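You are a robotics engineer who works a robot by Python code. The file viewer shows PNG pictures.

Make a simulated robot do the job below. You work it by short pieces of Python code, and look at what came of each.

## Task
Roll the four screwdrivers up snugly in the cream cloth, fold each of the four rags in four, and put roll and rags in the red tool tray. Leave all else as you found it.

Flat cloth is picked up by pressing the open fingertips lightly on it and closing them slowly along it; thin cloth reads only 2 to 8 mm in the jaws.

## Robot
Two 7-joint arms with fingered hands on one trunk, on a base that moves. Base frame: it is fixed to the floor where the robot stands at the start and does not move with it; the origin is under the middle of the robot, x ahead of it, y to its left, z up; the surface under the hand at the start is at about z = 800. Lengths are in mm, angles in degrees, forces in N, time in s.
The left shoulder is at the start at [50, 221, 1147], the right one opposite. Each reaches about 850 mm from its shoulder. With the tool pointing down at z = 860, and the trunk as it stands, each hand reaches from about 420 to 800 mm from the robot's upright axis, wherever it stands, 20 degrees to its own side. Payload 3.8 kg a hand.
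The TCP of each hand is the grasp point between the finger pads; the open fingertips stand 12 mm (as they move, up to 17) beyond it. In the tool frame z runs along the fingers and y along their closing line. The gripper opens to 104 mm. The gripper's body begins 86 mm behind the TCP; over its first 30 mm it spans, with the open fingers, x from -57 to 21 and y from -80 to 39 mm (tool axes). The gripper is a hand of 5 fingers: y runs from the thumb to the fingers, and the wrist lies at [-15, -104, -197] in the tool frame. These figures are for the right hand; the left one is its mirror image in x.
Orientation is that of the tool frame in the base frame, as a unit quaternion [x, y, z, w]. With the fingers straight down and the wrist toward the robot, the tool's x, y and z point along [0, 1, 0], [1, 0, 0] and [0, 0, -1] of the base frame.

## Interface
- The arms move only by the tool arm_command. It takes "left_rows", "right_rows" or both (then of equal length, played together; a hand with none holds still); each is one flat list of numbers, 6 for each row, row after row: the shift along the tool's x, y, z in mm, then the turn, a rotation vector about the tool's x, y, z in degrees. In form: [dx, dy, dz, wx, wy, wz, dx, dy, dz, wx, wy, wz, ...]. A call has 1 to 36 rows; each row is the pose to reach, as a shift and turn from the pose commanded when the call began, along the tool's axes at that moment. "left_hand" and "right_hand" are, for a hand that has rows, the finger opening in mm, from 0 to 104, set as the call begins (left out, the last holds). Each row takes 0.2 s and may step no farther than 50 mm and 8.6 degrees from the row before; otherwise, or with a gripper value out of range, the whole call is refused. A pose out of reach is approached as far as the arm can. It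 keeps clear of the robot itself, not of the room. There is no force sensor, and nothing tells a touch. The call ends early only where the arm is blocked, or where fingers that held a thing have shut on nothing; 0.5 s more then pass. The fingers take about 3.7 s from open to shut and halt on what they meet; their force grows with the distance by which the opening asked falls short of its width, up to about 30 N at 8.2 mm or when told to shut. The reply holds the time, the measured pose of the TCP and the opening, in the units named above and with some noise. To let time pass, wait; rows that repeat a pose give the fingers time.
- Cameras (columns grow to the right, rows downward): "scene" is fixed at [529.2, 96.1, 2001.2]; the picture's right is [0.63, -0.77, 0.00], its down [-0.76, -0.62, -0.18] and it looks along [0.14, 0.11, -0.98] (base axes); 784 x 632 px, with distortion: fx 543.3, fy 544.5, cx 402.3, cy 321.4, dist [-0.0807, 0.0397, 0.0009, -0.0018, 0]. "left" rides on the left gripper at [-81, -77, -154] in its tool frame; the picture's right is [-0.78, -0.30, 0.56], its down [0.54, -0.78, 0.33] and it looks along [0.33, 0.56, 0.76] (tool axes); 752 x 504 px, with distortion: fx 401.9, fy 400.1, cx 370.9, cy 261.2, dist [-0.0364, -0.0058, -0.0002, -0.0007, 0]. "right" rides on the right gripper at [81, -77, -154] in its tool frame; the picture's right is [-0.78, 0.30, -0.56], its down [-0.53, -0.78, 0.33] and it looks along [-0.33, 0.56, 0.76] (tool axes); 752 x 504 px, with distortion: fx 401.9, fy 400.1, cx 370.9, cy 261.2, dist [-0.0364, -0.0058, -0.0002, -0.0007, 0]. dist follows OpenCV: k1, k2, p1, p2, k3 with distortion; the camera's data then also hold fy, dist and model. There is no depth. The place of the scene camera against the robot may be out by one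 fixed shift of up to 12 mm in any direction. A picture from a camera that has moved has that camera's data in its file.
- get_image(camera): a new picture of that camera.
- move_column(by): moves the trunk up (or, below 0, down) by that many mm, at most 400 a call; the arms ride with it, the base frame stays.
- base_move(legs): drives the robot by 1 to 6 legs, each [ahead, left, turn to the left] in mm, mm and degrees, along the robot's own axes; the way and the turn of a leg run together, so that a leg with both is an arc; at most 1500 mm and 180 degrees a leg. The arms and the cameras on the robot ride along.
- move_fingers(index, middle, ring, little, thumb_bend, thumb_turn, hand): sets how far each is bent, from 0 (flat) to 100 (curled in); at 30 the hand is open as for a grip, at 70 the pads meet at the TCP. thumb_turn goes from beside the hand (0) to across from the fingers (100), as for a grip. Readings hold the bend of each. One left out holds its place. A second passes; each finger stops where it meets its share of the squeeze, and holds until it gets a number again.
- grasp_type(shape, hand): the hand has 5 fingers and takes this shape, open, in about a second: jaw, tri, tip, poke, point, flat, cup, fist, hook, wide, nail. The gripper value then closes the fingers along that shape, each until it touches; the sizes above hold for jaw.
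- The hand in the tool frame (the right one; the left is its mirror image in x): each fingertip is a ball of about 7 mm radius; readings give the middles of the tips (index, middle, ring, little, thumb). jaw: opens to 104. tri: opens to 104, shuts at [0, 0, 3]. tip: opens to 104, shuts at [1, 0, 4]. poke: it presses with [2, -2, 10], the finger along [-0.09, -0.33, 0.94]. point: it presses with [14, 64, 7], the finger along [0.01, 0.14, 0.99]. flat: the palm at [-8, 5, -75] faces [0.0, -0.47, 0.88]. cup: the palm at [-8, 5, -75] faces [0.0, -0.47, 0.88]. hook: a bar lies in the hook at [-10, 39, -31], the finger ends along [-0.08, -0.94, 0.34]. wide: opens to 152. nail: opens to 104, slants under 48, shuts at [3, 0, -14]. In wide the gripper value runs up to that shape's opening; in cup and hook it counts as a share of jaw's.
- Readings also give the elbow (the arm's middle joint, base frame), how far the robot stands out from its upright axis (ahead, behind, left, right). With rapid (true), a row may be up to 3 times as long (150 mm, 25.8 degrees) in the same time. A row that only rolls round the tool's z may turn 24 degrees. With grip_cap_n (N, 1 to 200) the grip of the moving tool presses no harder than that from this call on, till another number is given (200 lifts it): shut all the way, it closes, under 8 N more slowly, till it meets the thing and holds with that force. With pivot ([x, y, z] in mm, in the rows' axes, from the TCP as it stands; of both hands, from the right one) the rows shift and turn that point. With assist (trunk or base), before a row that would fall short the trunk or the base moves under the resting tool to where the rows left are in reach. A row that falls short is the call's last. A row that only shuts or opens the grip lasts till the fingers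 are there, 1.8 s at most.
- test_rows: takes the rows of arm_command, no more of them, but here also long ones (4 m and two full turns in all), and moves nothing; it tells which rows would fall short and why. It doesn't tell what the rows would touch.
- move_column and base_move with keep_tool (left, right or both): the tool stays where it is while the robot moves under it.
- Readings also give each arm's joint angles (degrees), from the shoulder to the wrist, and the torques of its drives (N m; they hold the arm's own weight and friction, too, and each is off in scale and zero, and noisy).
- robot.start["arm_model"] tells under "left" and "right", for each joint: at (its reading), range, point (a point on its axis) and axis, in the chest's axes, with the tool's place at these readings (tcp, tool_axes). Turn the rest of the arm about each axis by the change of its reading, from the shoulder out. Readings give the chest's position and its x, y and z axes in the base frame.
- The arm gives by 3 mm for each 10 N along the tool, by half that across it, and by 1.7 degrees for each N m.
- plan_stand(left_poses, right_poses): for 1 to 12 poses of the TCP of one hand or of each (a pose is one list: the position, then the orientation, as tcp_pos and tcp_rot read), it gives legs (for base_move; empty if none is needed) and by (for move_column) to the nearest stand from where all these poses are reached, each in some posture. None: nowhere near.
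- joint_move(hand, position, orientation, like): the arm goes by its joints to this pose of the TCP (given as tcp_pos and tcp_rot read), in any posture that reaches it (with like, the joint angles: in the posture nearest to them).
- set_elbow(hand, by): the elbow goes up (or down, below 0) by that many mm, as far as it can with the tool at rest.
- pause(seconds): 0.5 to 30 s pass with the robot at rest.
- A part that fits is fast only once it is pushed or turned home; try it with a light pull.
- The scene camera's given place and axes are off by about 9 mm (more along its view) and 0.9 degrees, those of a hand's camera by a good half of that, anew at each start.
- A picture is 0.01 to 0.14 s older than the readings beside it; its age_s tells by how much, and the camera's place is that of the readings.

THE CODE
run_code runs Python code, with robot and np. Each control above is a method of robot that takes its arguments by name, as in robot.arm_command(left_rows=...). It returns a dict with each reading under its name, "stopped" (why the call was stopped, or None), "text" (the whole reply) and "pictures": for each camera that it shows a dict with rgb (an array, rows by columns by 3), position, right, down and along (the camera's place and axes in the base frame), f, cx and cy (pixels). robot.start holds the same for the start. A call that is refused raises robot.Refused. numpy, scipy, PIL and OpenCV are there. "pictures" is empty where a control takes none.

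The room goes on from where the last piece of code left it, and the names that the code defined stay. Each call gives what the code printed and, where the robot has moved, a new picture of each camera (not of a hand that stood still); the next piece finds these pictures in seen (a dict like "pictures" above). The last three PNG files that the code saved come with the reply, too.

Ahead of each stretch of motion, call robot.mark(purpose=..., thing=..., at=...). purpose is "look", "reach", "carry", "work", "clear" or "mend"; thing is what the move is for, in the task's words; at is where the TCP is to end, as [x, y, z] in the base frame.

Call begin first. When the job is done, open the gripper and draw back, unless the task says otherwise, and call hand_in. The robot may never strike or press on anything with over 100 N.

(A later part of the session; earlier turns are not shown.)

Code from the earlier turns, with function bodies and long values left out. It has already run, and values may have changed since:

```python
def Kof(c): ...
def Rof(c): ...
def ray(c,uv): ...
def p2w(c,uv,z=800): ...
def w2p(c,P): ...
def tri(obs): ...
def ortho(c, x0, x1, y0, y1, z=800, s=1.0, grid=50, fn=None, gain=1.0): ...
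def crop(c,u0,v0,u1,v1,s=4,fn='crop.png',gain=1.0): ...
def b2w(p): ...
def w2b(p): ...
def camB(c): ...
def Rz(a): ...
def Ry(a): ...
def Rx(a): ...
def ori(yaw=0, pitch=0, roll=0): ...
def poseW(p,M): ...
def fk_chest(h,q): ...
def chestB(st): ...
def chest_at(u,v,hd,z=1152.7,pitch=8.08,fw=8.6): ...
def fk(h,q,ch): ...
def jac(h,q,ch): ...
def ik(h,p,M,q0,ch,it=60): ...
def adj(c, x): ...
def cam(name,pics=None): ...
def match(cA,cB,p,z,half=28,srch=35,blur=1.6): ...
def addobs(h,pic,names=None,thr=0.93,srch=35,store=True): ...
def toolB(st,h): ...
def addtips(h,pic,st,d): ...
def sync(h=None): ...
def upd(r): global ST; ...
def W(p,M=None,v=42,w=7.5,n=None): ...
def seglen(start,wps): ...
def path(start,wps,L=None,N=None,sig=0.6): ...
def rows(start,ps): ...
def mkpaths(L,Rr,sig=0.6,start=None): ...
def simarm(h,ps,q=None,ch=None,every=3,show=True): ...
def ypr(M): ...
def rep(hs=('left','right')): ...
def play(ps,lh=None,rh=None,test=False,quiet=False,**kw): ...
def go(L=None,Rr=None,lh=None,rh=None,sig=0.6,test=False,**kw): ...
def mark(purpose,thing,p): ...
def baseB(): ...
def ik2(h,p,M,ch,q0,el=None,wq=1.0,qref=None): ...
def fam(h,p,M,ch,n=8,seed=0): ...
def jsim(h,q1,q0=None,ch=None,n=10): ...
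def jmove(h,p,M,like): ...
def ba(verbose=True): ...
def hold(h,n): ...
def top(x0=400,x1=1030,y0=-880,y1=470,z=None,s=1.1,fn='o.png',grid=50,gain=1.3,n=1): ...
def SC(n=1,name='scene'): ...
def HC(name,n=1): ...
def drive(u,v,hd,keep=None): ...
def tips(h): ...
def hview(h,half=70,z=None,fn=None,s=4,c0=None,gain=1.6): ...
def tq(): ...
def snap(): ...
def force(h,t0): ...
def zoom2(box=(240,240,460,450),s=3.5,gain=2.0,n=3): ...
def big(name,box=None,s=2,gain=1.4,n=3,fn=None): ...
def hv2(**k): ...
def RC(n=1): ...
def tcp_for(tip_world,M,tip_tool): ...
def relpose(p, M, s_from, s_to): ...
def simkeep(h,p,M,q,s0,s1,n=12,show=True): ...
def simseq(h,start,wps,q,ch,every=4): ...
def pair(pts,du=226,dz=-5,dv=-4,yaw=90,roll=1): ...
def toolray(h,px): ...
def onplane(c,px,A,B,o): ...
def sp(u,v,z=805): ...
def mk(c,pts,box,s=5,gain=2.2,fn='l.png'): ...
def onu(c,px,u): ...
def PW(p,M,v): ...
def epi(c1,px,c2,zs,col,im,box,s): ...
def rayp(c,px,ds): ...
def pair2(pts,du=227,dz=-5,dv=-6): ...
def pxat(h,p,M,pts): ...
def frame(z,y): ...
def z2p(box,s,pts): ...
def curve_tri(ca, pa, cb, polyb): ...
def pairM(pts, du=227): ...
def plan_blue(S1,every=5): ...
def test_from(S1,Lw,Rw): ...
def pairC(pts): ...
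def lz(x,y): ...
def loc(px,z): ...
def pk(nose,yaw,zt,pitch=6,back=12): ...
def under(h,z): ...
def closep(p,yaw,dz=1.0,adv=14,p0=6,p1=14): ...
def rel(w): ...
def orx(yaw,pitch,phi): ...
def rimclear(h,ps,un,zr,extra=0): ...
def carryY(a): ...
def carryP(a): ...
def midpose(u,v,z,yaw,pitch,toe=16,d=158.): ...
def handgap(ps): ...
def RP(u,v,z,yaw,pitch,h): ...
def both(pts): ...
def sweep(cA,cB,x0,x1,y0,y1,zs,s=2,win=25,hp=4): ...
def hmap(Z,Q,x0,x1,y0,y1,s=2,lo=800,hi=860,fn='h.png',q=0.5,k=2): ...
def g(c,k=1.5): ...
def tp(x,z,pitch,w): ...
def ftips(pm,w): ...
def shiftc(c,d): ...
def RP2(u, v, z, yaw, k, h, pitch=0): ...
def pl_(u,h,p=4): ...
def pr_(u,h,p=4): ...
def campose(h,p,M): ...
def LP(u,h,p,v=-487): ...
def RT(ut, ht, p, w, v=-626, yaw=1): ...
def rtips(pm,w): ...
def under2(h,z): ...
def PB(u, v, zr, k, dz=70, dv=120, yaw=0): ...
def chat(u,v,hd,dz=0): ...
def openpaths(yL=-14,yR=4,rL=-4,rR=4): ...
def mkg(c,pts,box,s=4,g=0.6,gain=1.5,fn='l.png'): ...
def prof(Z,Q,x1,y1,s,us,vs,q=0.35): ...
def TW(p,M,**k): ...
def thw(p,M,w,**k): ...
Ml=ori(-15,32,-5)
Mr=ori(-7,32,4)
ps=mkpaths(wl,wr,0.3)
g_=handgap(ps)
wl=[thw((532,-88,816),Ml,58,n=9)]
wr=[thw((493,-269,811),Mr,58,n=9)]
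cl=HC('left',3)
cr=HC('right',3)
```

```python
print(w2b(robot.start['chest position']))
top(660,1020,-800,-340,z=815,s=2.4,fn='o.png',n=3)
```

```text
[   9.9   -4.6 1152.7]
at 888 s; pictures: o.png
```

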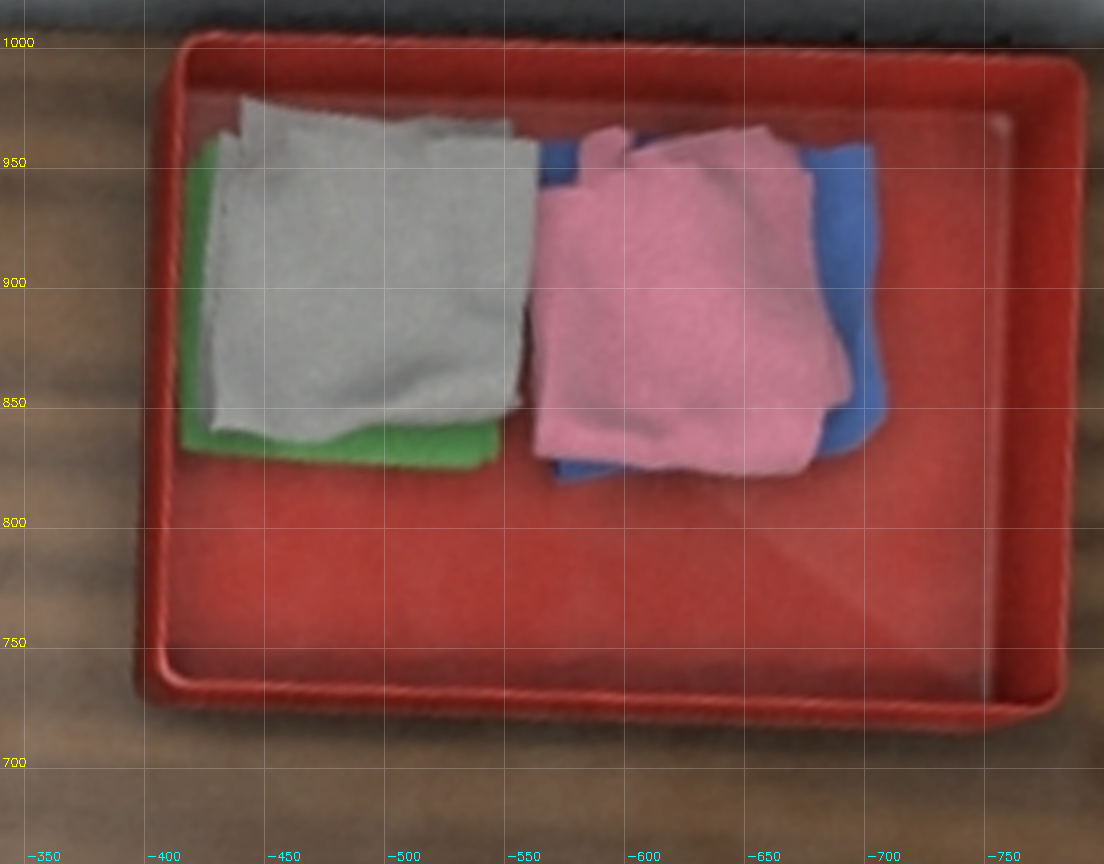

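```python
yl,yr=-17,-6
Ml=ori(yl,3,-10); Mr=ori(yr,3,10)
wl=[thw((548,-100,824),ori(-16,27,-9),90,n=5),thw((570,-106,824),ori(yl,18,-10),104,n=4),W((631,-122,834),ori(yl,7,-10),n=3),W((632,-122,817),Ml,n=3)]
wr=[thw((512,-254,820),ori(-6,27,9),90,n=5),thw((538,-253,820),ori(yr,18,10),104,n=4),W((601,-260,830),ori(yr,7,10),n=3),W((602,-260,812.5),Mr,n=3)]
ps=mkpaths(wl,wr,0.4); g_=handgap(ps); print(g_)
def ltips(pm,w):
    p,M=pm; return np.array([(p+M@np.array(t)) for t in ((-6,w/2+6.5,2.2),(11,w/2+7,3.7),(28,w/2+8,1),(0,-w/2-7,2.2))]).round(1)
ws=np.minimum(104,60+5.6*np.arange(1,len(g_)+1))
print(np.array([np.r_[ltips(a,w)[[1,3]].ravel(),rtips(b,w)[[1,3]].ravel()] for a,b,w in zip(ps['left'],ps['right'],ws)]).round())
go(wl,wr,test=True,sig=0.4)
```

```text
[22. 23. 23. 23. 24. 23. 22. 21. 20. 18. 16. 14. 13. 12. 12. 11.]
[[ 602.  -96.  856.  532.  -89.  817.  560. -286.  851.  493. -267.  812.]
 [ 610. -100.  859.  535.  -91.  818.  570. -284.  855.  497. -264.  814.]
 [ 619. -105.  862.  539.  -94.  820.  580. -281.  858.  501. -261.  816.]
 [ 628. -109.  865.  542.  -96.  822.  590. -279.  861.  505. -258.  818.]
 [ 637. -113.  868.  546.  -98.  824.  600. -276.  864.  510. -256.  820.]
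 [ 647. -117.  869.  550. -100.  825.  611. -275.  865.  514. -254.  821.]
 [ 658. -121.  866.  554. -102.  824.  623. -275.  862.  520. -254.  820.]
 [ 669. -124.  864.  560. -103.  824.  635. -276.  860.  526. -253.  820.]
 [ 677. -127.  860.  566. -105.  825.  645. -276.  856.  534. -253.  821.]
 [ 683. -129.  855.  571. -106.  825.  651. -276.  851.  539. -253.  821.]
 [ 686. -129.  847.  572. -106.  825.  654. -276.  843.  540. -253.  821.]
 [ 689. -130.  840.  574. -105.  825.  657. -276.  836.  542. -254.  821.]
 [ 691. -130.  832.  575. -105.  822.  659. -276.  828.  543. -254.  818.]
 [ 691. -130.  825.  575. -105.  818.  659. -276.  821.  543. -254.  814.]
 [ 692. -130.  818.  576. -105.  814.  660. -276.  814.  544. -254.  810.]
 [ 692. -130.  814.  576. -105.  812.  660. -276.  810.  544. -254.  807.]]
left 0 [563.6 -97.  839.4] q [ 35.  59. -80. 124. -34. -54. 100.] err 0.1 0.0 elb [ 299.  281. 1065.] wr [388. -15. 951.]
left 3 [ 582.3 -107.   847. ] q [ 40.  59. -79. 123. -25. -49.  97.] err 0.0 0.0 elb [ 311.  277. 1071.] wr [416. -17. 967.]
left 6 [ 603.5 -115.6  848.8] q [ 45.  57. -79. 119. -11. -46.  90.] err 0.0 0.0 elb [ 329.  269. 1077.] wr [451. -22. 983.]
left 9 [ 624.5 -121.7  843.5] q [ 53.  54. -81. 114.   7. -44.  81.] err 0.0 0.0 elb [ 353.  256. 1086.] wr [492. -30. 999.]
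left 12 [ 631.1 -122.   831.1] q [ 60.  50. -84. 108.  26. -46.  71.] err 0.0 0.0 elb [ 375.  241. 1096.] wr [ 526.  -39. 1010.]
left 15 [ 632. -122.  817.] q [ 61.  49. -85. 104.  30. -46.  68.] err 0.0 0.0 elb [ 381.  233. 1095.] wr [ 537.  -42. 1003.]
right 0 [ 525.6 -271.4  834.5] q [ -1.  31. -47. 122. -44. -55.  72.] err 0.1 0.0 elb [ 101. -513.  951.] wr [ 332. -279.  947.]
right 3 [ 546.5 -263.3  842.7] q [  3.  31. -46. 121. -33. -55.  68.] err 0.0 0.0 elb [ 123. -513.  950.] wr [ 359. -283.  963.]
right 6 [ 570.6 -259.3  844.8] q [ 10.  29. -45. 118. -21. -56.  63.] err 0.0 0.0 elb [ 153. -511.  950.] wr [ 394. -288.  979.]
right 9 [ 594.4 -259.5  839.5] q [ 17.  27. -44. 113.  -7. -60.  57.] err 0.0 0.0 elb [ 188. -504.  954.] wr [ 437. -292.  995.]
right 12 [ 601.1 -260.   827. ] q [ 23.  25. -43. 108.   5. -66.  52.] err 0.0 0.0 elb [ 215. -497.  958.] wr [ 472. -296. 1006.]
right 15 [ 602.  -260.   812.5] q [ 24.  24. -43. 105.   8. -67.  51.] err 0.0 0.0 elb [ 221. -492.  959.] wr [ 483. -297.  998.]
16 rows: every row is in reach
left fingertips at the last pose, as now bent (base frame): [[661.0, 158.0, 816.0], [659.0, 174.0, 813.0], [657.0, 192.0, 814.0], [655.0, 208.0, 823.0], [587.0, 153.0, 812.0]]
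right fingertips at the last pose, as now bent (base frame): [[687.0, 40.0, 811.0], [693.0, 24.0, 809.0], [699.0, 8.0, 810.0], [705.0, -8.0, 819.0], [618.0, 9.0, 807.0]]
at 888 s; pictures: scene
```

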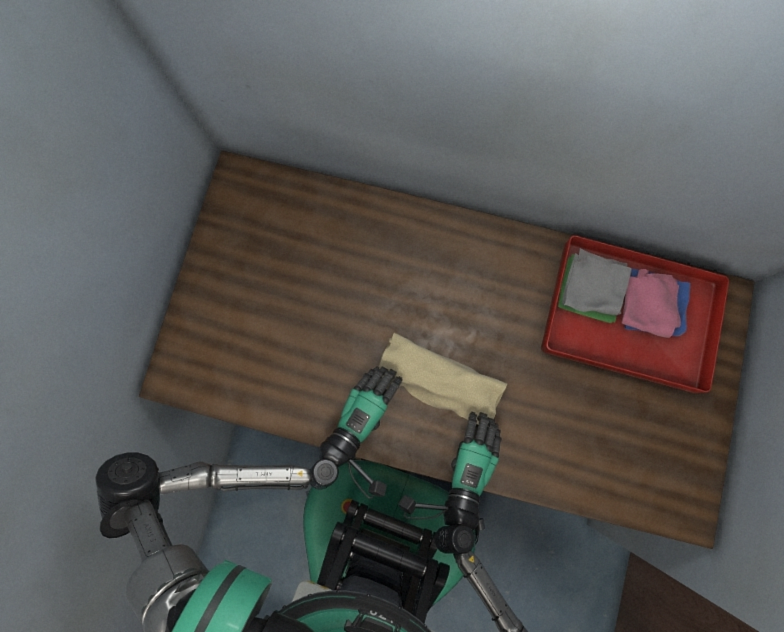

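```python
Ml=ori(yl,3,-11); Mr=ori(yr,3,11)
wl=[thw((548,-100,824),ori(-16,27,-9),90,n=5),thw((570,-106,824),ori(yl,18,-11),104,n=4),W((631,-122,834),ori(yl,7,-11),n=3),W((632,-122,816),Ml,n=3)]
wr=[thw((512,-256,820),ori(-6,27,9),90,n=5),thw((538,-256,820),ori(yr,18,11),104,n=4),W((601,-263,830),ori(yr,7,11),n=3),W((602,-263,811.5),Mr,n=3)]
ps=mkpaths(wl,wr,0.4); g_=handgap(ps); print(g_)
assert g_.min()>12
mark('reach','roll',wl[-1]['p'])
go(wl,wr,lh=104,rh=104,sig=0.4)
print(tips('left').round(),tips('right').round())
cl=HC('left',3); cr=HC('right',3)
mkg(cl,[],(0,0,752,504),s=1.5,g=0.8,gain=1.3,fn='left.png')
mkg(cr,[],(0,0,752,504),s=1.5,g=0.8,gain=1.3,fn='right.png')
top(420,860,-460,20,z=825,s=2.2,fn='o.png',n=3)
```

```text
[23. 23. 24. 25. 26. 26. 27. 27. 28. 27. 25. 24. 22. 21. 21. 20.]
left p [ 632.3 -121.3  814.9] dev [ 0.3  0.7 -1.1] ypr [-16.9   2.9 -11. ] w 98.2 elb [ 382.  235. 1098.] q [ 62.  49. -87. 104.  31. -44.  69.]
right p [ 602.3 -262.6  811.5] dev [0.3 0.4 0. ] ypr [-6.2  3.4 10.9] w 98.5 elb [ 219. -497.  960.] q [ 24.  25. -44. 105.   8. -66.  52.]
t 892.0 base [ 117.3 -157.3] -7.0 chest [ 111.  -157.  1214.7] stopped None
[[ 684. -144.  815.]
 [ 692. -129.  812.]
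 [ 697. -113.  812.]
 [ 696.  -95.  826.]
 [ 576. -105.  810.]] [[ 661. -263.  813.]
 [ 660. -279.  810.]
 [ 658. -296.  810.]
 [ 650. -314.  825.]
 [ 544. -255.  807.]]
at 892 s; pictures: scene, right, left, left.png, right.png, o.png
```

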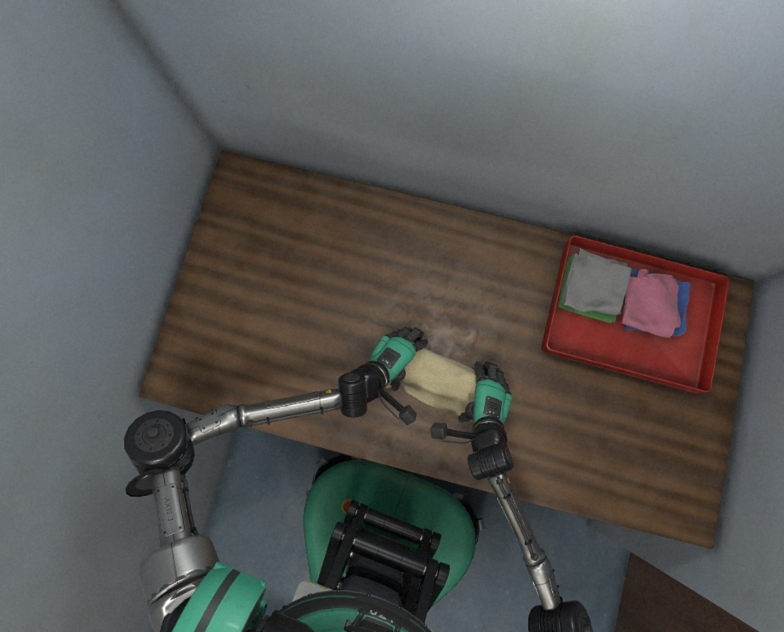

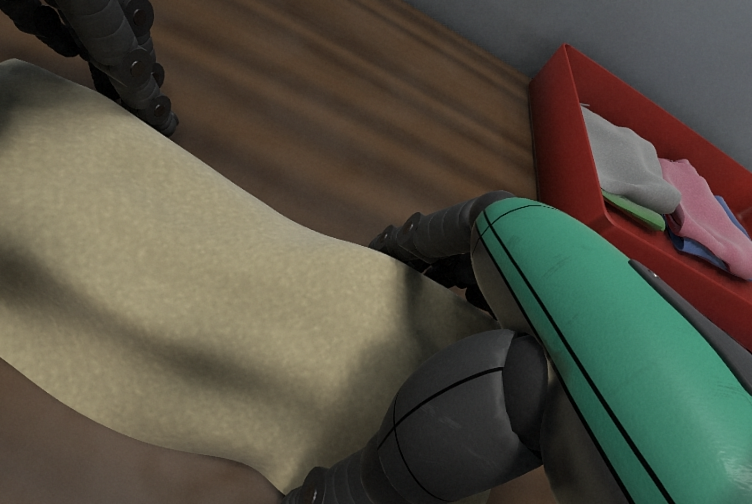

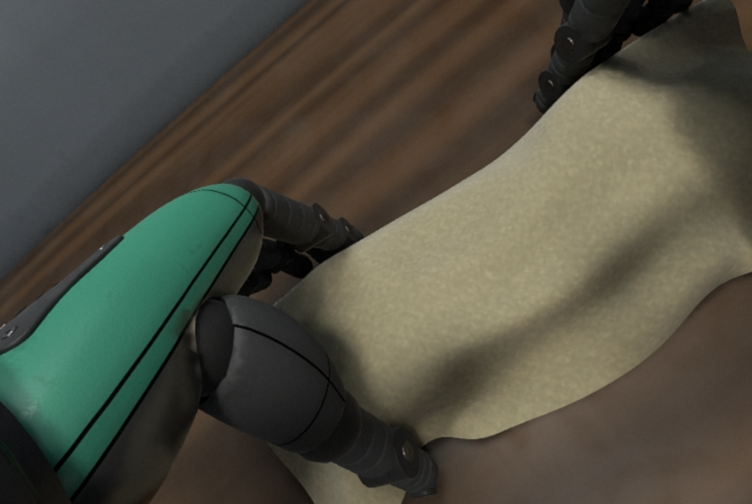

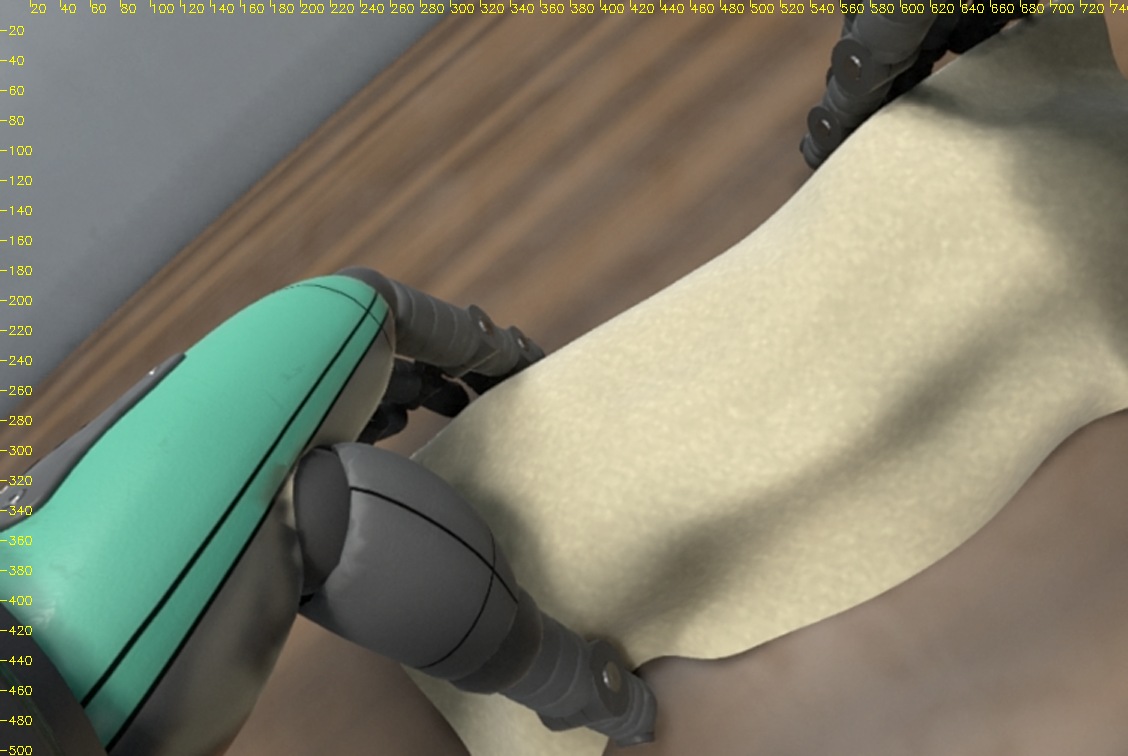

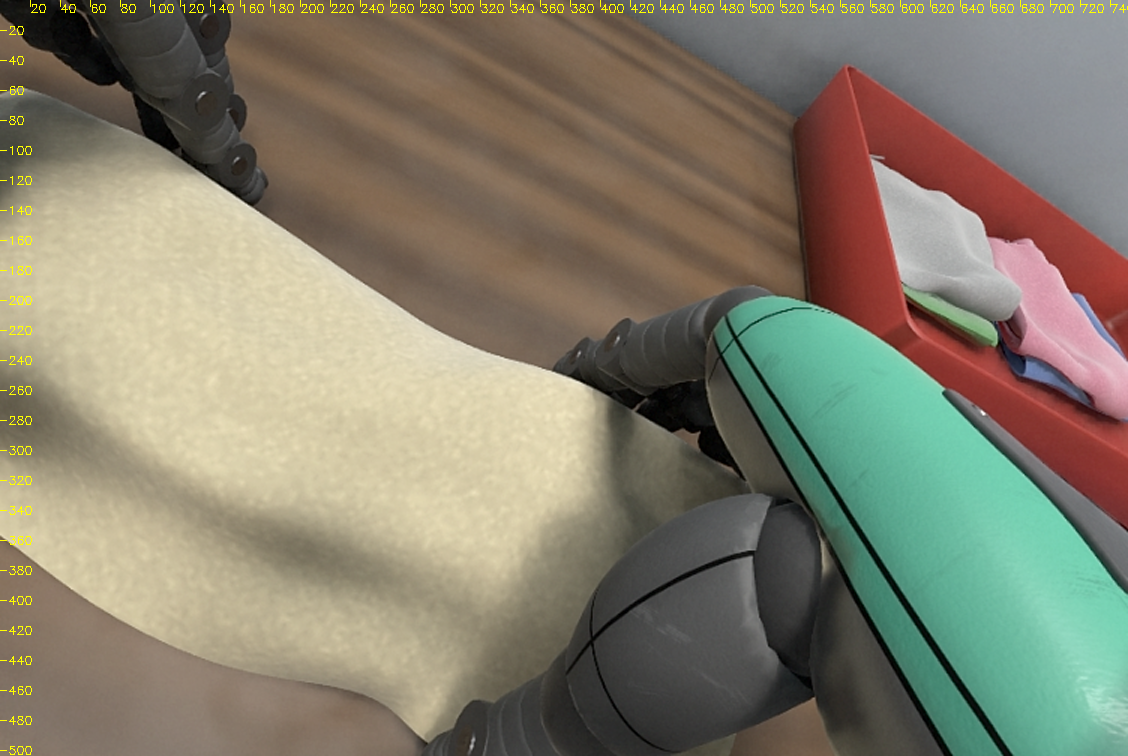

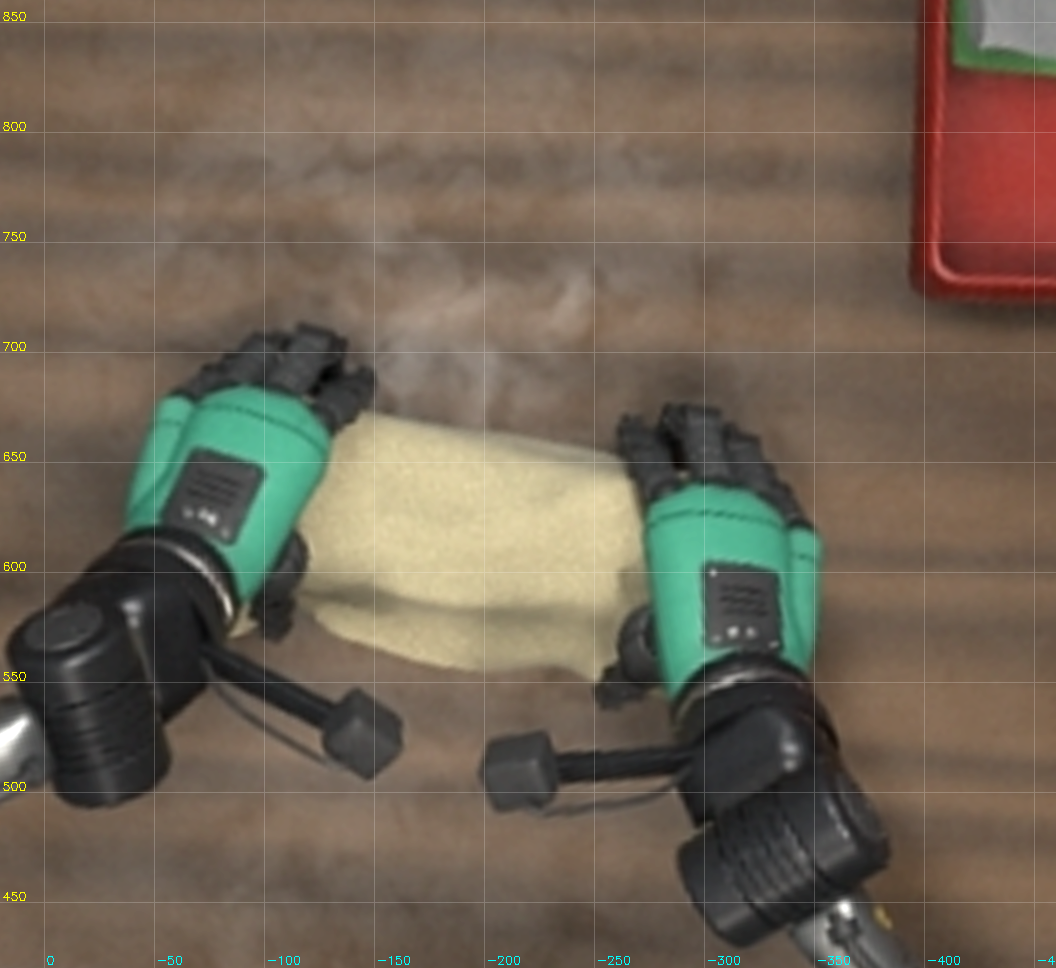

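```python
wl=[W((632,-122,817.5),ori(yl,4,-11),n=2),W((632,-122,817.5),ori(yl,4,-11),n=6)]
wr=[W((603,-263,812.5),ori(yr,4,11),n=2),W((603,-263,812.5),ori(yr,4,11),n=6)]
mark('reach','roll',wl[-1]['p'])
go(wl,wr,lh=0,rh=0,sig=0.3,grip_cap_n=25)
print(tips('left').round(),tips('right').round())
cl=HC('left',3); cr=HC('right',3)
mkg(cl,[],(0,0,752,504),s=1.5,g=0.8,gain=1.3,fn='left.png')
mkg(cr,[],(0,0,752,504),s=1.5,g=0.8,gain=1.3,fn='right.png')
top(420,860,-460,20,z=825,s=2.2,fn='o.png',n=3)
```

```text
left p [ 633.2 -121.5  816.9] dev [ 1.2  0.5 -0.6] ypr [-17.1   4.1 -10.9] w 75.0 elb [ 381.  236. 1098.] q [ 61.  49. -86. 105.  29. -44.  70.]
right p [ 603.2 -262.4  812.4] dev [ 0.2  0.6 -0.1] ypr [-6.2  3.8 11. ] w 64.2 elb [ 219. -497.  960.] q [ 23.  25. -43. 105.   8. -65.  52.]
t 894.1 base [ 117.3 -157.3] -7.0 chest [ 111.1 -157.  1214.7] stopped None
[[ 685. -144.  818.]
 [ 675. -123.  814.]
 [ 677. -107.  812.]
 [ 670.  -87.  822.]
 [ 592. -109.  810.]] [[ 646. -260.  813.]
 [ 639. -276.  809.]
 [ 634. -292.  810.]
 [ 619. -309.  818.]
 [ 559. -257.  807.]]
at 896 s; pictures: scene, right, left, left.png, right.png, o.png
```

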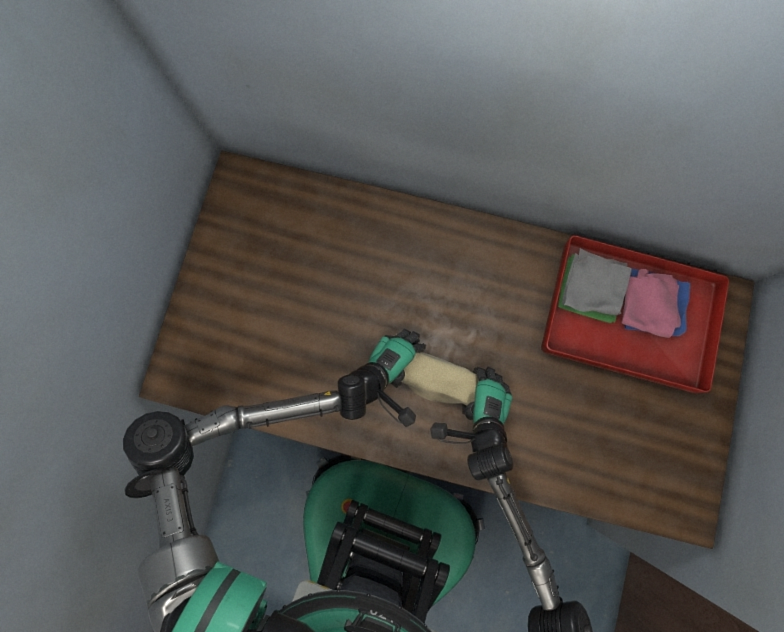

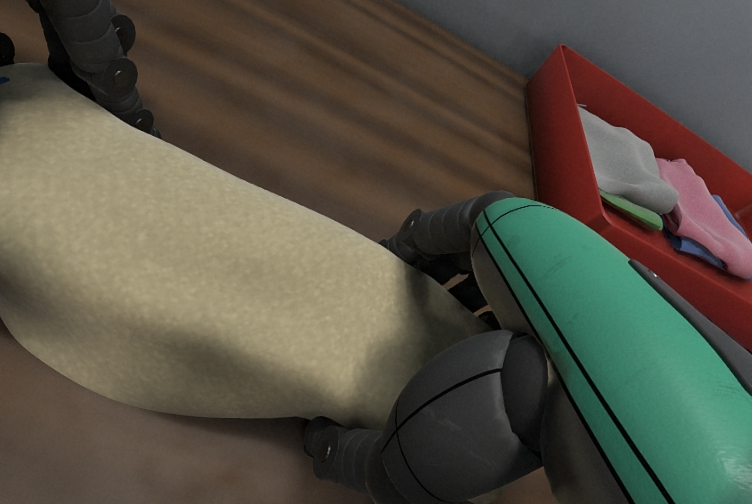

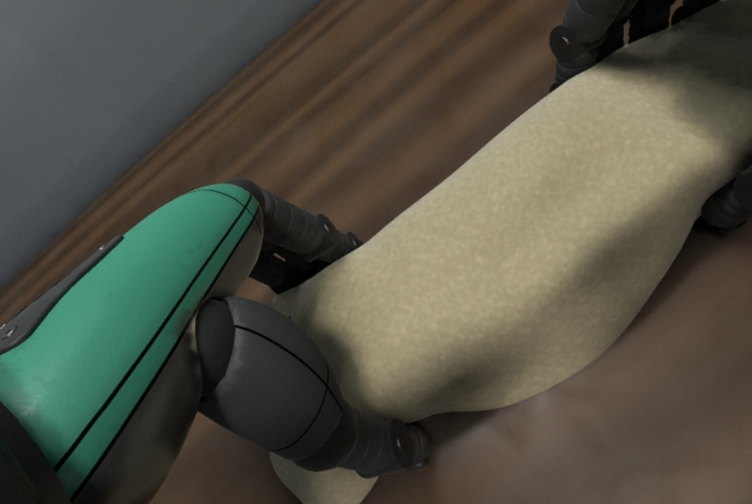

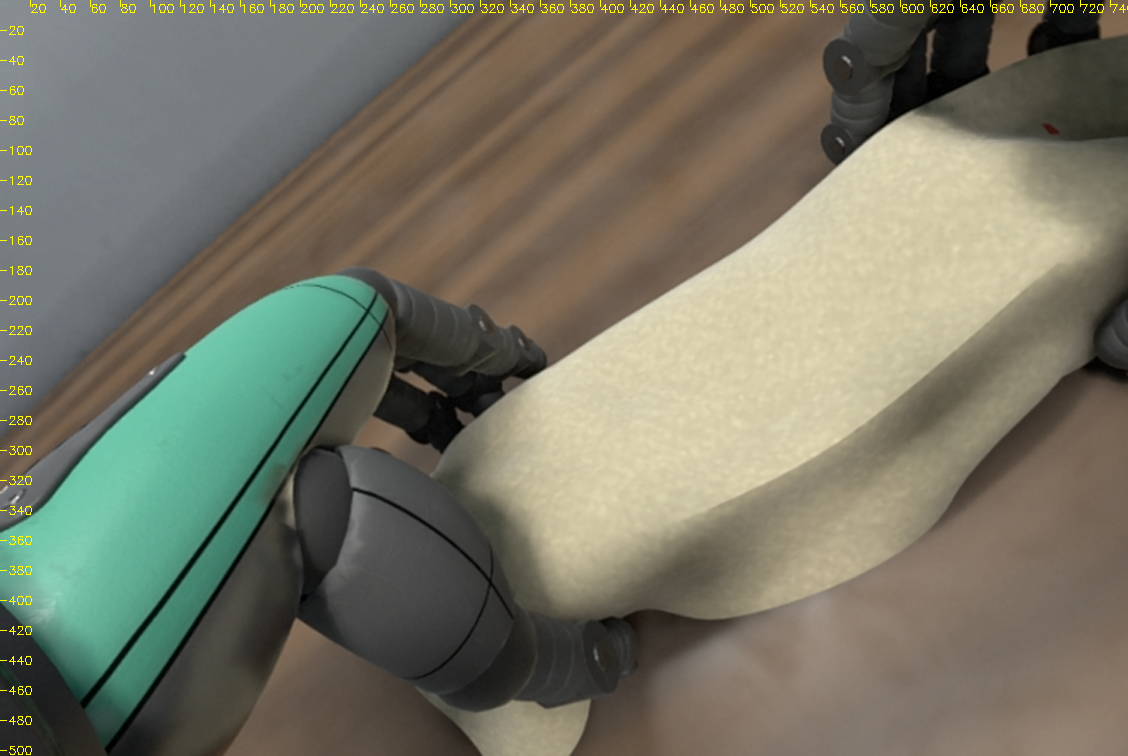

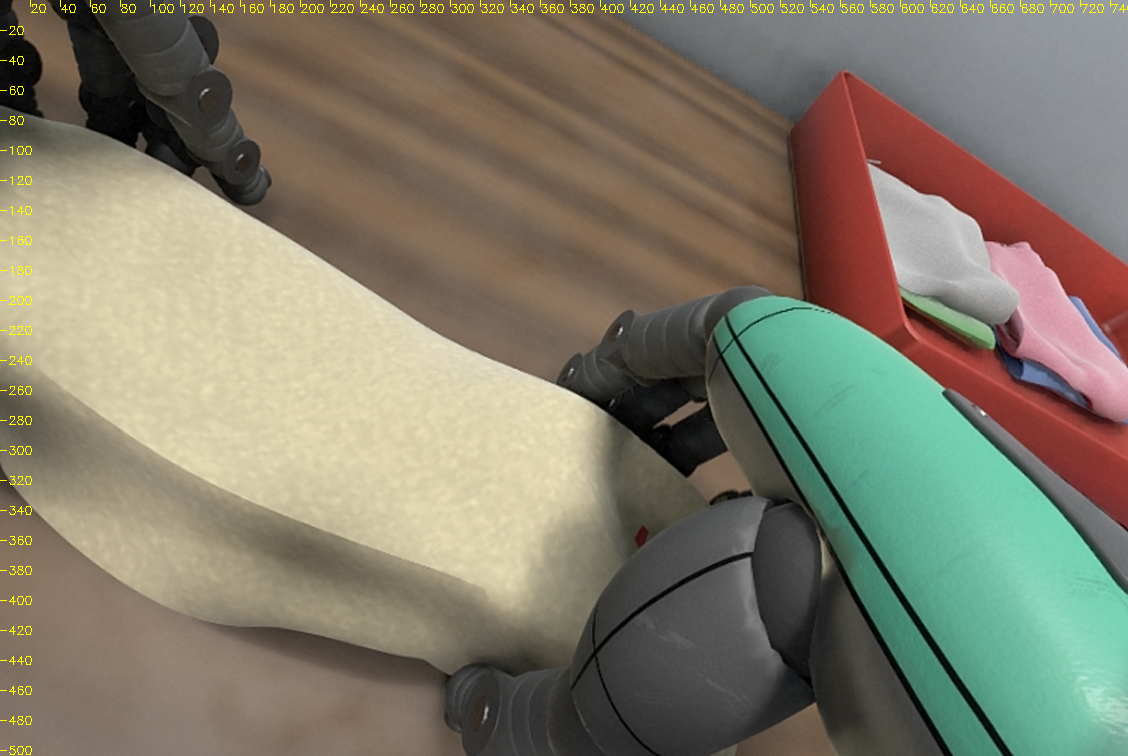

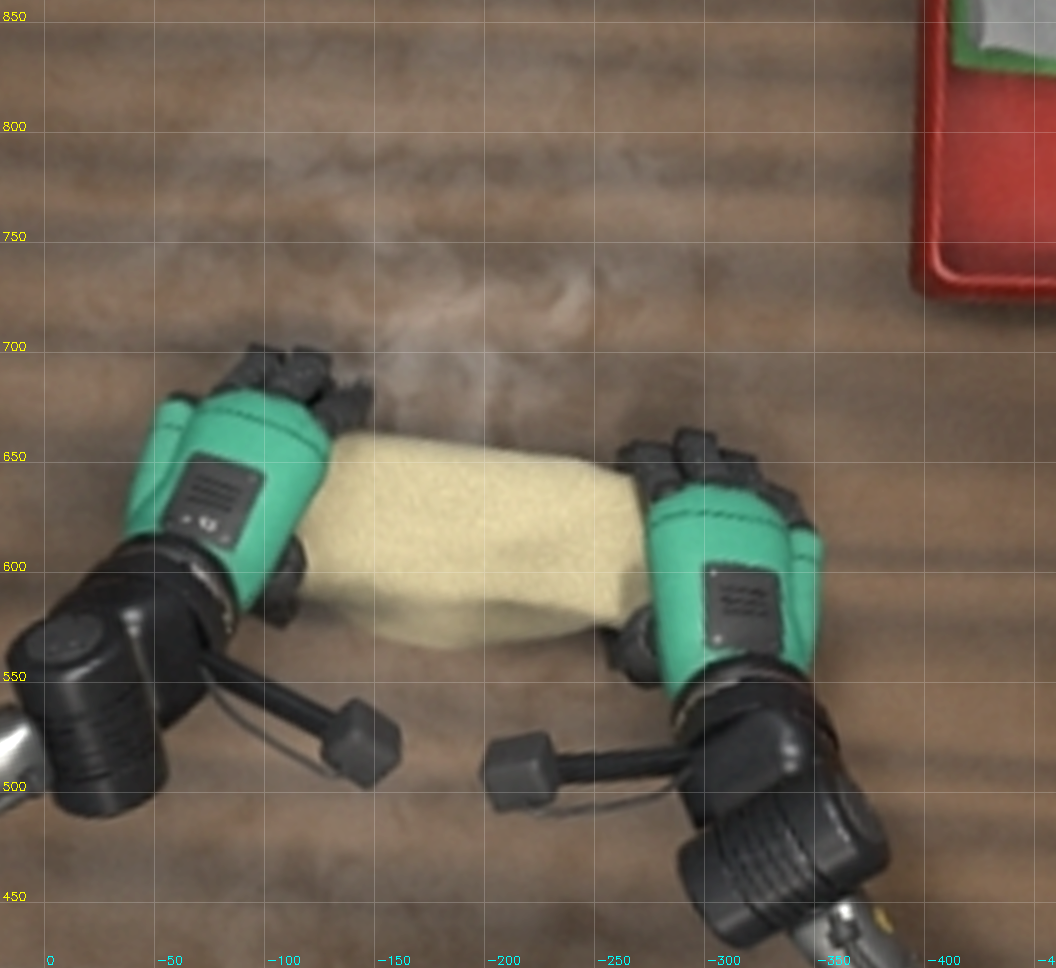

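```python
r=robot.get_image(camera='right'); print(r['text'][:1800])
```

```text
taken
at 896 s; pictures: none, as the robot has not moved
```

```python
r=robot.test_rows(left_rows=[0]*6,right_rows=[0]*6); print(r['text']); print([k for k in r.keys()])
import re,ast
def nowtips():
    t=robot.test_rows(left_rows=[0]*6,right_rows=[0]*6)['text']
    return {h:np.array([w2b(p) for p in ast.literal_eval(re.search(h+r' fingertips[^:]*: (\[\[.*?\]\])',t).group(1))]) for h in ('left','right')}
T=nowtips(); print(T['left'].round(),T['right'].round())
```

```text
every row is in reach
left fingertips at the last pose, as now bent (base frame): [[668.0, 158.0, 814.0], [660.0, 174.0, 813.0], [659.0, 191.0, 814.0], [655.0, 209.0, 822.0], [583.0, 154.0, 810.0]]
right fingertips at the last pose, as now bent (base frame): [[692.0, 38.0, 812.0], [689.0, 18.0, 808.0], [688.0, 1.0, 809.0], [696.0, -14.0, 818.0], [625.0, 11.0, 808.0]]
['stopped', 'text', 'every row is in reach', 'left fingertips at the last pose, as now bent (base frame)', 'right fingertips at the last pose, as now bent (base frame)', 'pictures']
[[ 672. -141.  814.]
 [ 671. -124.  813.]
 [ 678. -108.  814.]
 [ 682.  -90.  822.]
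 [ 593. -109.  810.]] [[ 642. -260.  812.]
 [ 631. -277.  808.]
 [ 623. -292.  809.]
 [ 624. -309.  818.]
 [ 570. -256.  808.]]
at 896 s; pictures: scene
```

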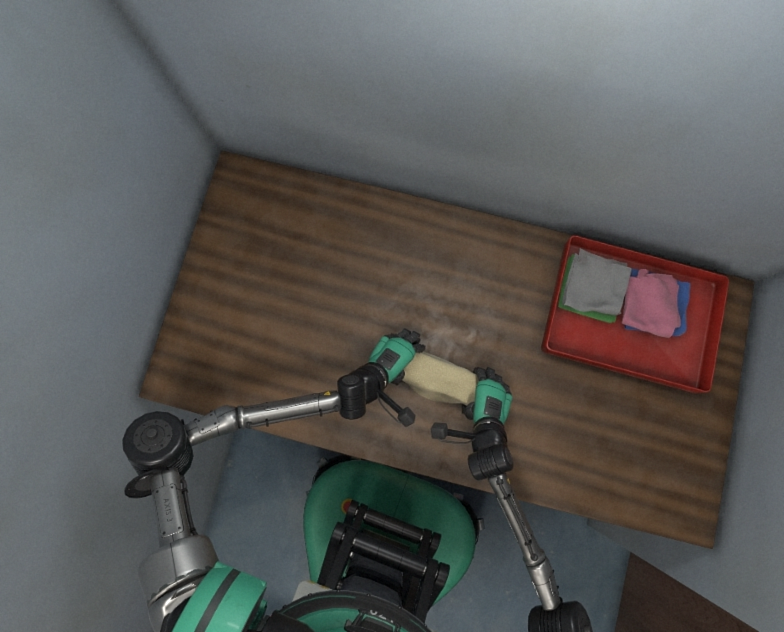

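```python
wl=[W((635,-123,821.5),ori(yl,11,-11),n=4),W((636,-123,820),ori(yl,11,-11),n=4)]
wr=[W((604,-263,815),ori(yr,10,11),n=4),W((605,-263,814),ori(yr,10,11),n=4)]
mark('reach','roll',wl[-1]['p'])
go(wl,wr,sig=0.3)
print(tips('left').round(),tips('right').round())
```

```text
left p [ 634.3 -121.5  820.7] dev [-1.7  1.5  0.7] ypr [-17.3  10.7 -10.7] w 77.8 elb [ 368.  243. 1089.] q [ 57.  51. -84. 107.  17. -42.  76.]
right p [ 604.8 -263.4  815.3] dev [-0.2 -0.4  1.3] ypr [-6.3 10.  11.1] w 46.0 elb [ 204. -501.  956.] q [ 20.  26. -44. 107.   1. -60.  55.]
t 898.2 base [ 117.2 -157.3] -7.0 chest [ 110.2 -156.9 1214.7] stopped None
[[ 671. -140.  823.]
 [ 672. -124.  820.]
 [ 678. -108.  822.]
 [ 683.  -90.  831.]
 [ 598. -105.  809.]] [[ 644. -262.  821.]
 [ 633. -278.  814.]
 [ 625. -292.  814.]
 [ 624. -311.  824.]
 [ 573. -258.  807.]]
at 898 s; pictures: scene, right, left
```

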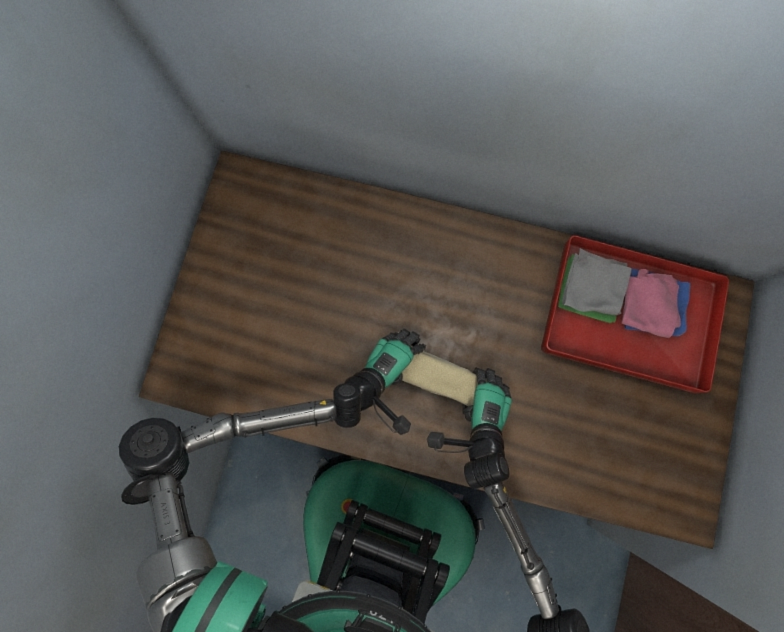

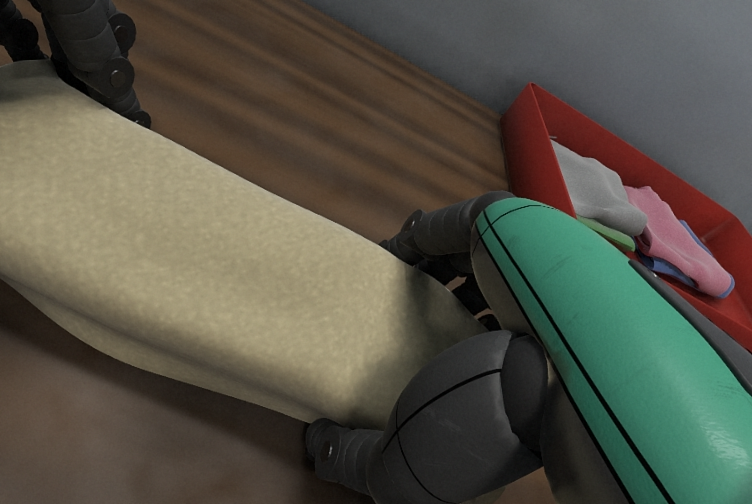

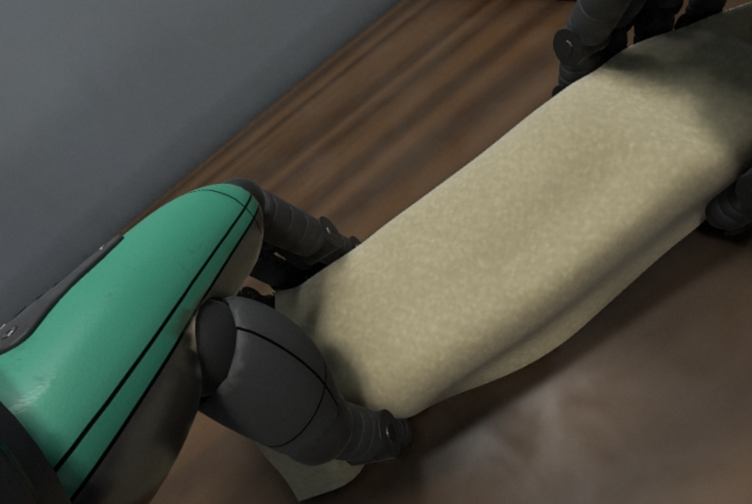

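```python
T=nowtips(); print(T['left'].round(),T['right'].round())
cl=HC('left',3); cr=HC('right',3)
mkg(cl,[],(0,0,752,504),s=1.5,g=0.8,gain=1.3,fn='left.png')
mkg(cr,[],(0,0,752,504),s=1.5,g=0.8,gain=1.3,fn='right.png')
top(420,860,-460,20,z=825,s=2.2,fn='o.png',n=3)
```

```text
[[ 674. -141.  822.]
 [ 674. -124.  820.]
 [ 679. -109.  822.]
 [ 685.  -90.  829.]
 [ 601. -107.  807.]] [[ 645. -260.  818.]
 [ 633. -277.  813.]
 [ 624. -292.  813.]
 [ 625. -309.  822.]
 [ 572. -257.  805.]]
at 898 s; pictures: scene, left.png, right.png, o.png
```

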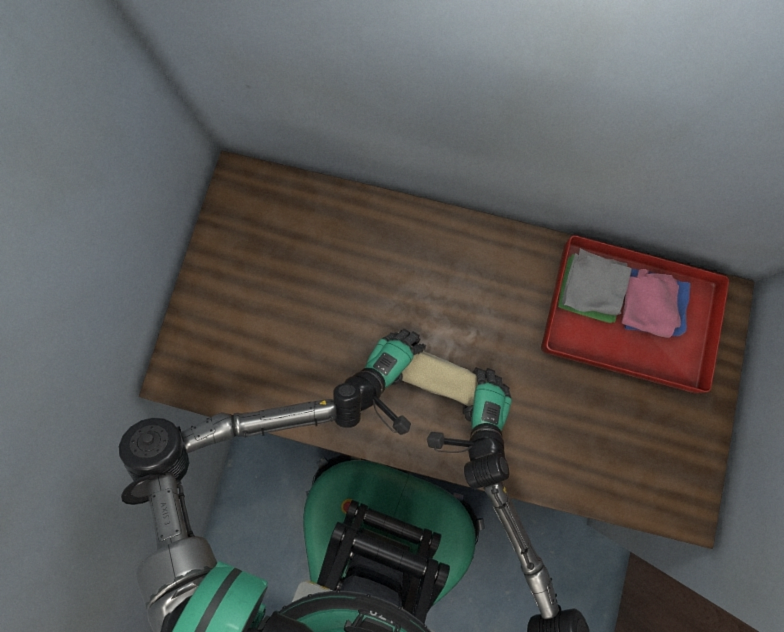

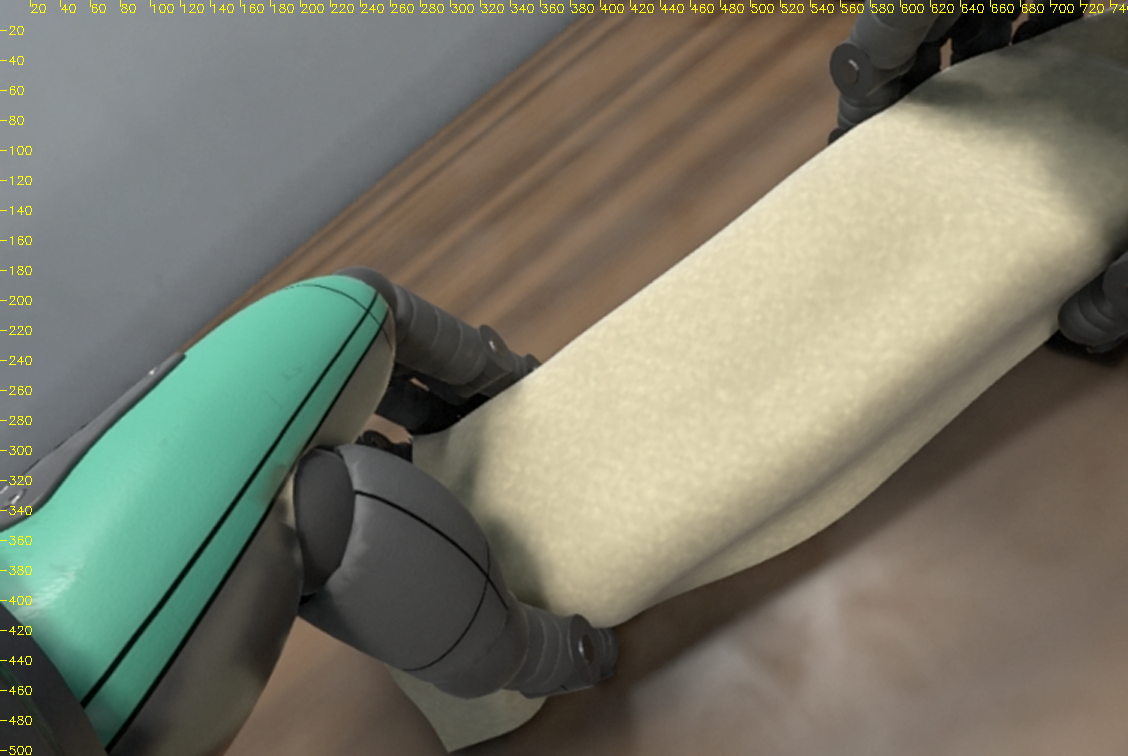

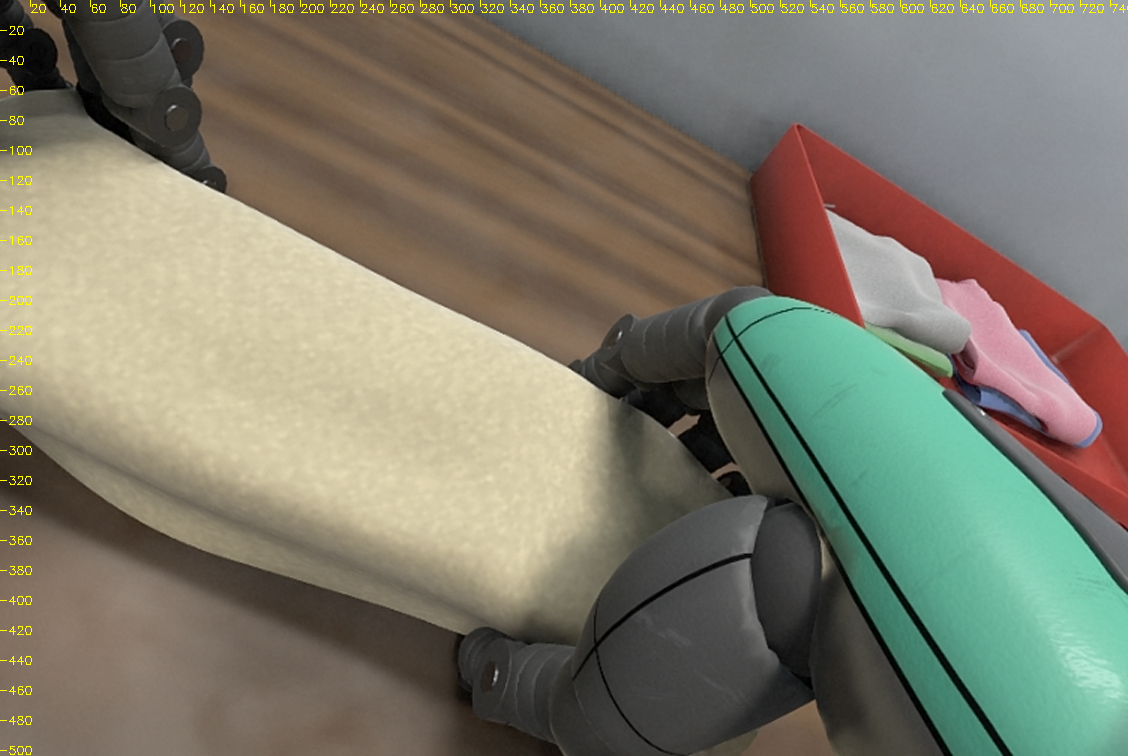

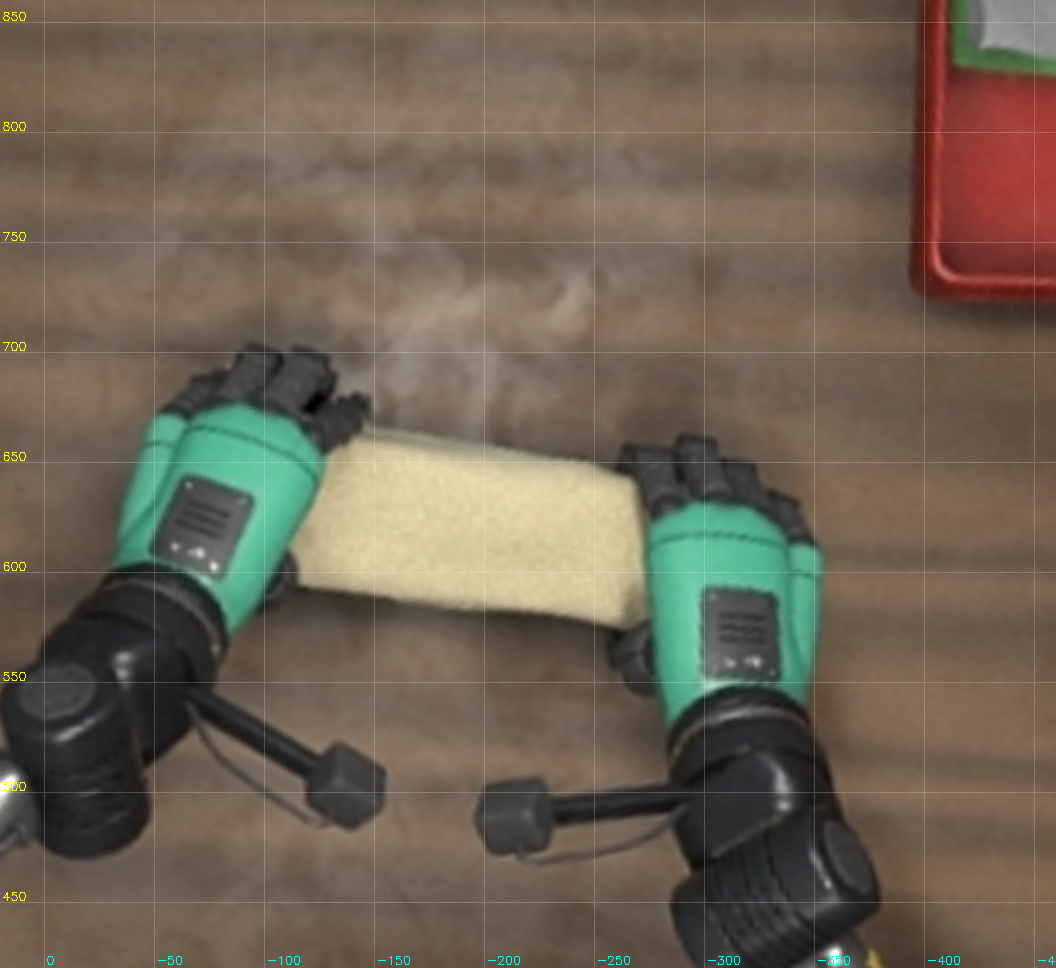

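```python
cl=HC('left',6); cr=HC('right',6)
best=None
zs=np.arange(800,870,1.5)
for du in (0,2,4):
  for dv in (-5,-2,1):
    Z,Q=sweep(cl,shiftc(cr,(du,dv,5)),590,660,-250,-140,zs,s=2,win=21,hp=3)
    print(du,dv,round(float(np.median(Q)),2),end=' | ')
    if best is None or np.median(Q)>best[0]: best=(np.median(Q),du,dv)
_,du,dv=best
Z,Q=sweep(cl,shiftc(cr,(du,dv,5)),565,680,-280,-110,zs,s=2,win=21,hp=3)
print(); prof(Z,Q,680,-110,2,range(670,570,-5),range(-125,-275,-12),q=0.3)
hmap(Z,Q,565,680,-280,-110,lo=800,hi=865,q=0.3,k=3)
```

```text
0 -5 0.34 | 0 -2 0.32 | 0 1 0.32 | 2 -5 0.68 | 2 -2 0.71 | 2 1 0.7 | 4 -5 0.48 | 4 -2 0.47 | 4 1 0.47 | 
      -125  -137  -149  -161  -173  -185  -197  -209  -221  -233  -245  -257  -269
670     .     .   864   864   864   839   838   838   836   836   824   822   866
665     .     .   852   868   845   844   842   842   840   840   828   839   869
660     .     .   839   850   850   848   846   846   845   845   845   832     .
655   858   856   844   854   854   852   851   851   850   850   850   848     .
650   862   860   848   858   858   857   856   856   854   854   842   840     .
645   863   864   852   863   862   862   860   860   858   858   856   845   854
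640   863   864   857   866   866   866   864   863   863   863   858   858   856
635   864   864   862   869   866   866   869   868   868   858   856   858   856
630   869   868   866   866   866   866   864   862   862   862   860   858   858
625   828     .     .   869   869   868   869   869   868   863   862   860   860
620   866   842     .   856   857   857   860   860   862   862   860   858   860
615     .   842     .   832   802   857   858   858   860   860   858   857   858
610     .     .     .     .     .   868     .     .   857   858   858   857   857
605     .   839     .     .   850   868     .   856   857   856   856   856   857
600     .     .     .     .   850   821     .   821   850   851   854   854   856
595     .     .     .     .     .   822     .     .     .   850   852   854   856
590     .   818   816   838     .     .     .     .   810     .   852   852   854
585   816   818   818   818   812   809   809   809   809   808   806   852   802
580     .   820   818   821   824   822   822   822   822   821   820   850   818
575     .   832   821   821   851   836   836   803   803   802   800   828   818
at 898 s; pictures: h.png
```

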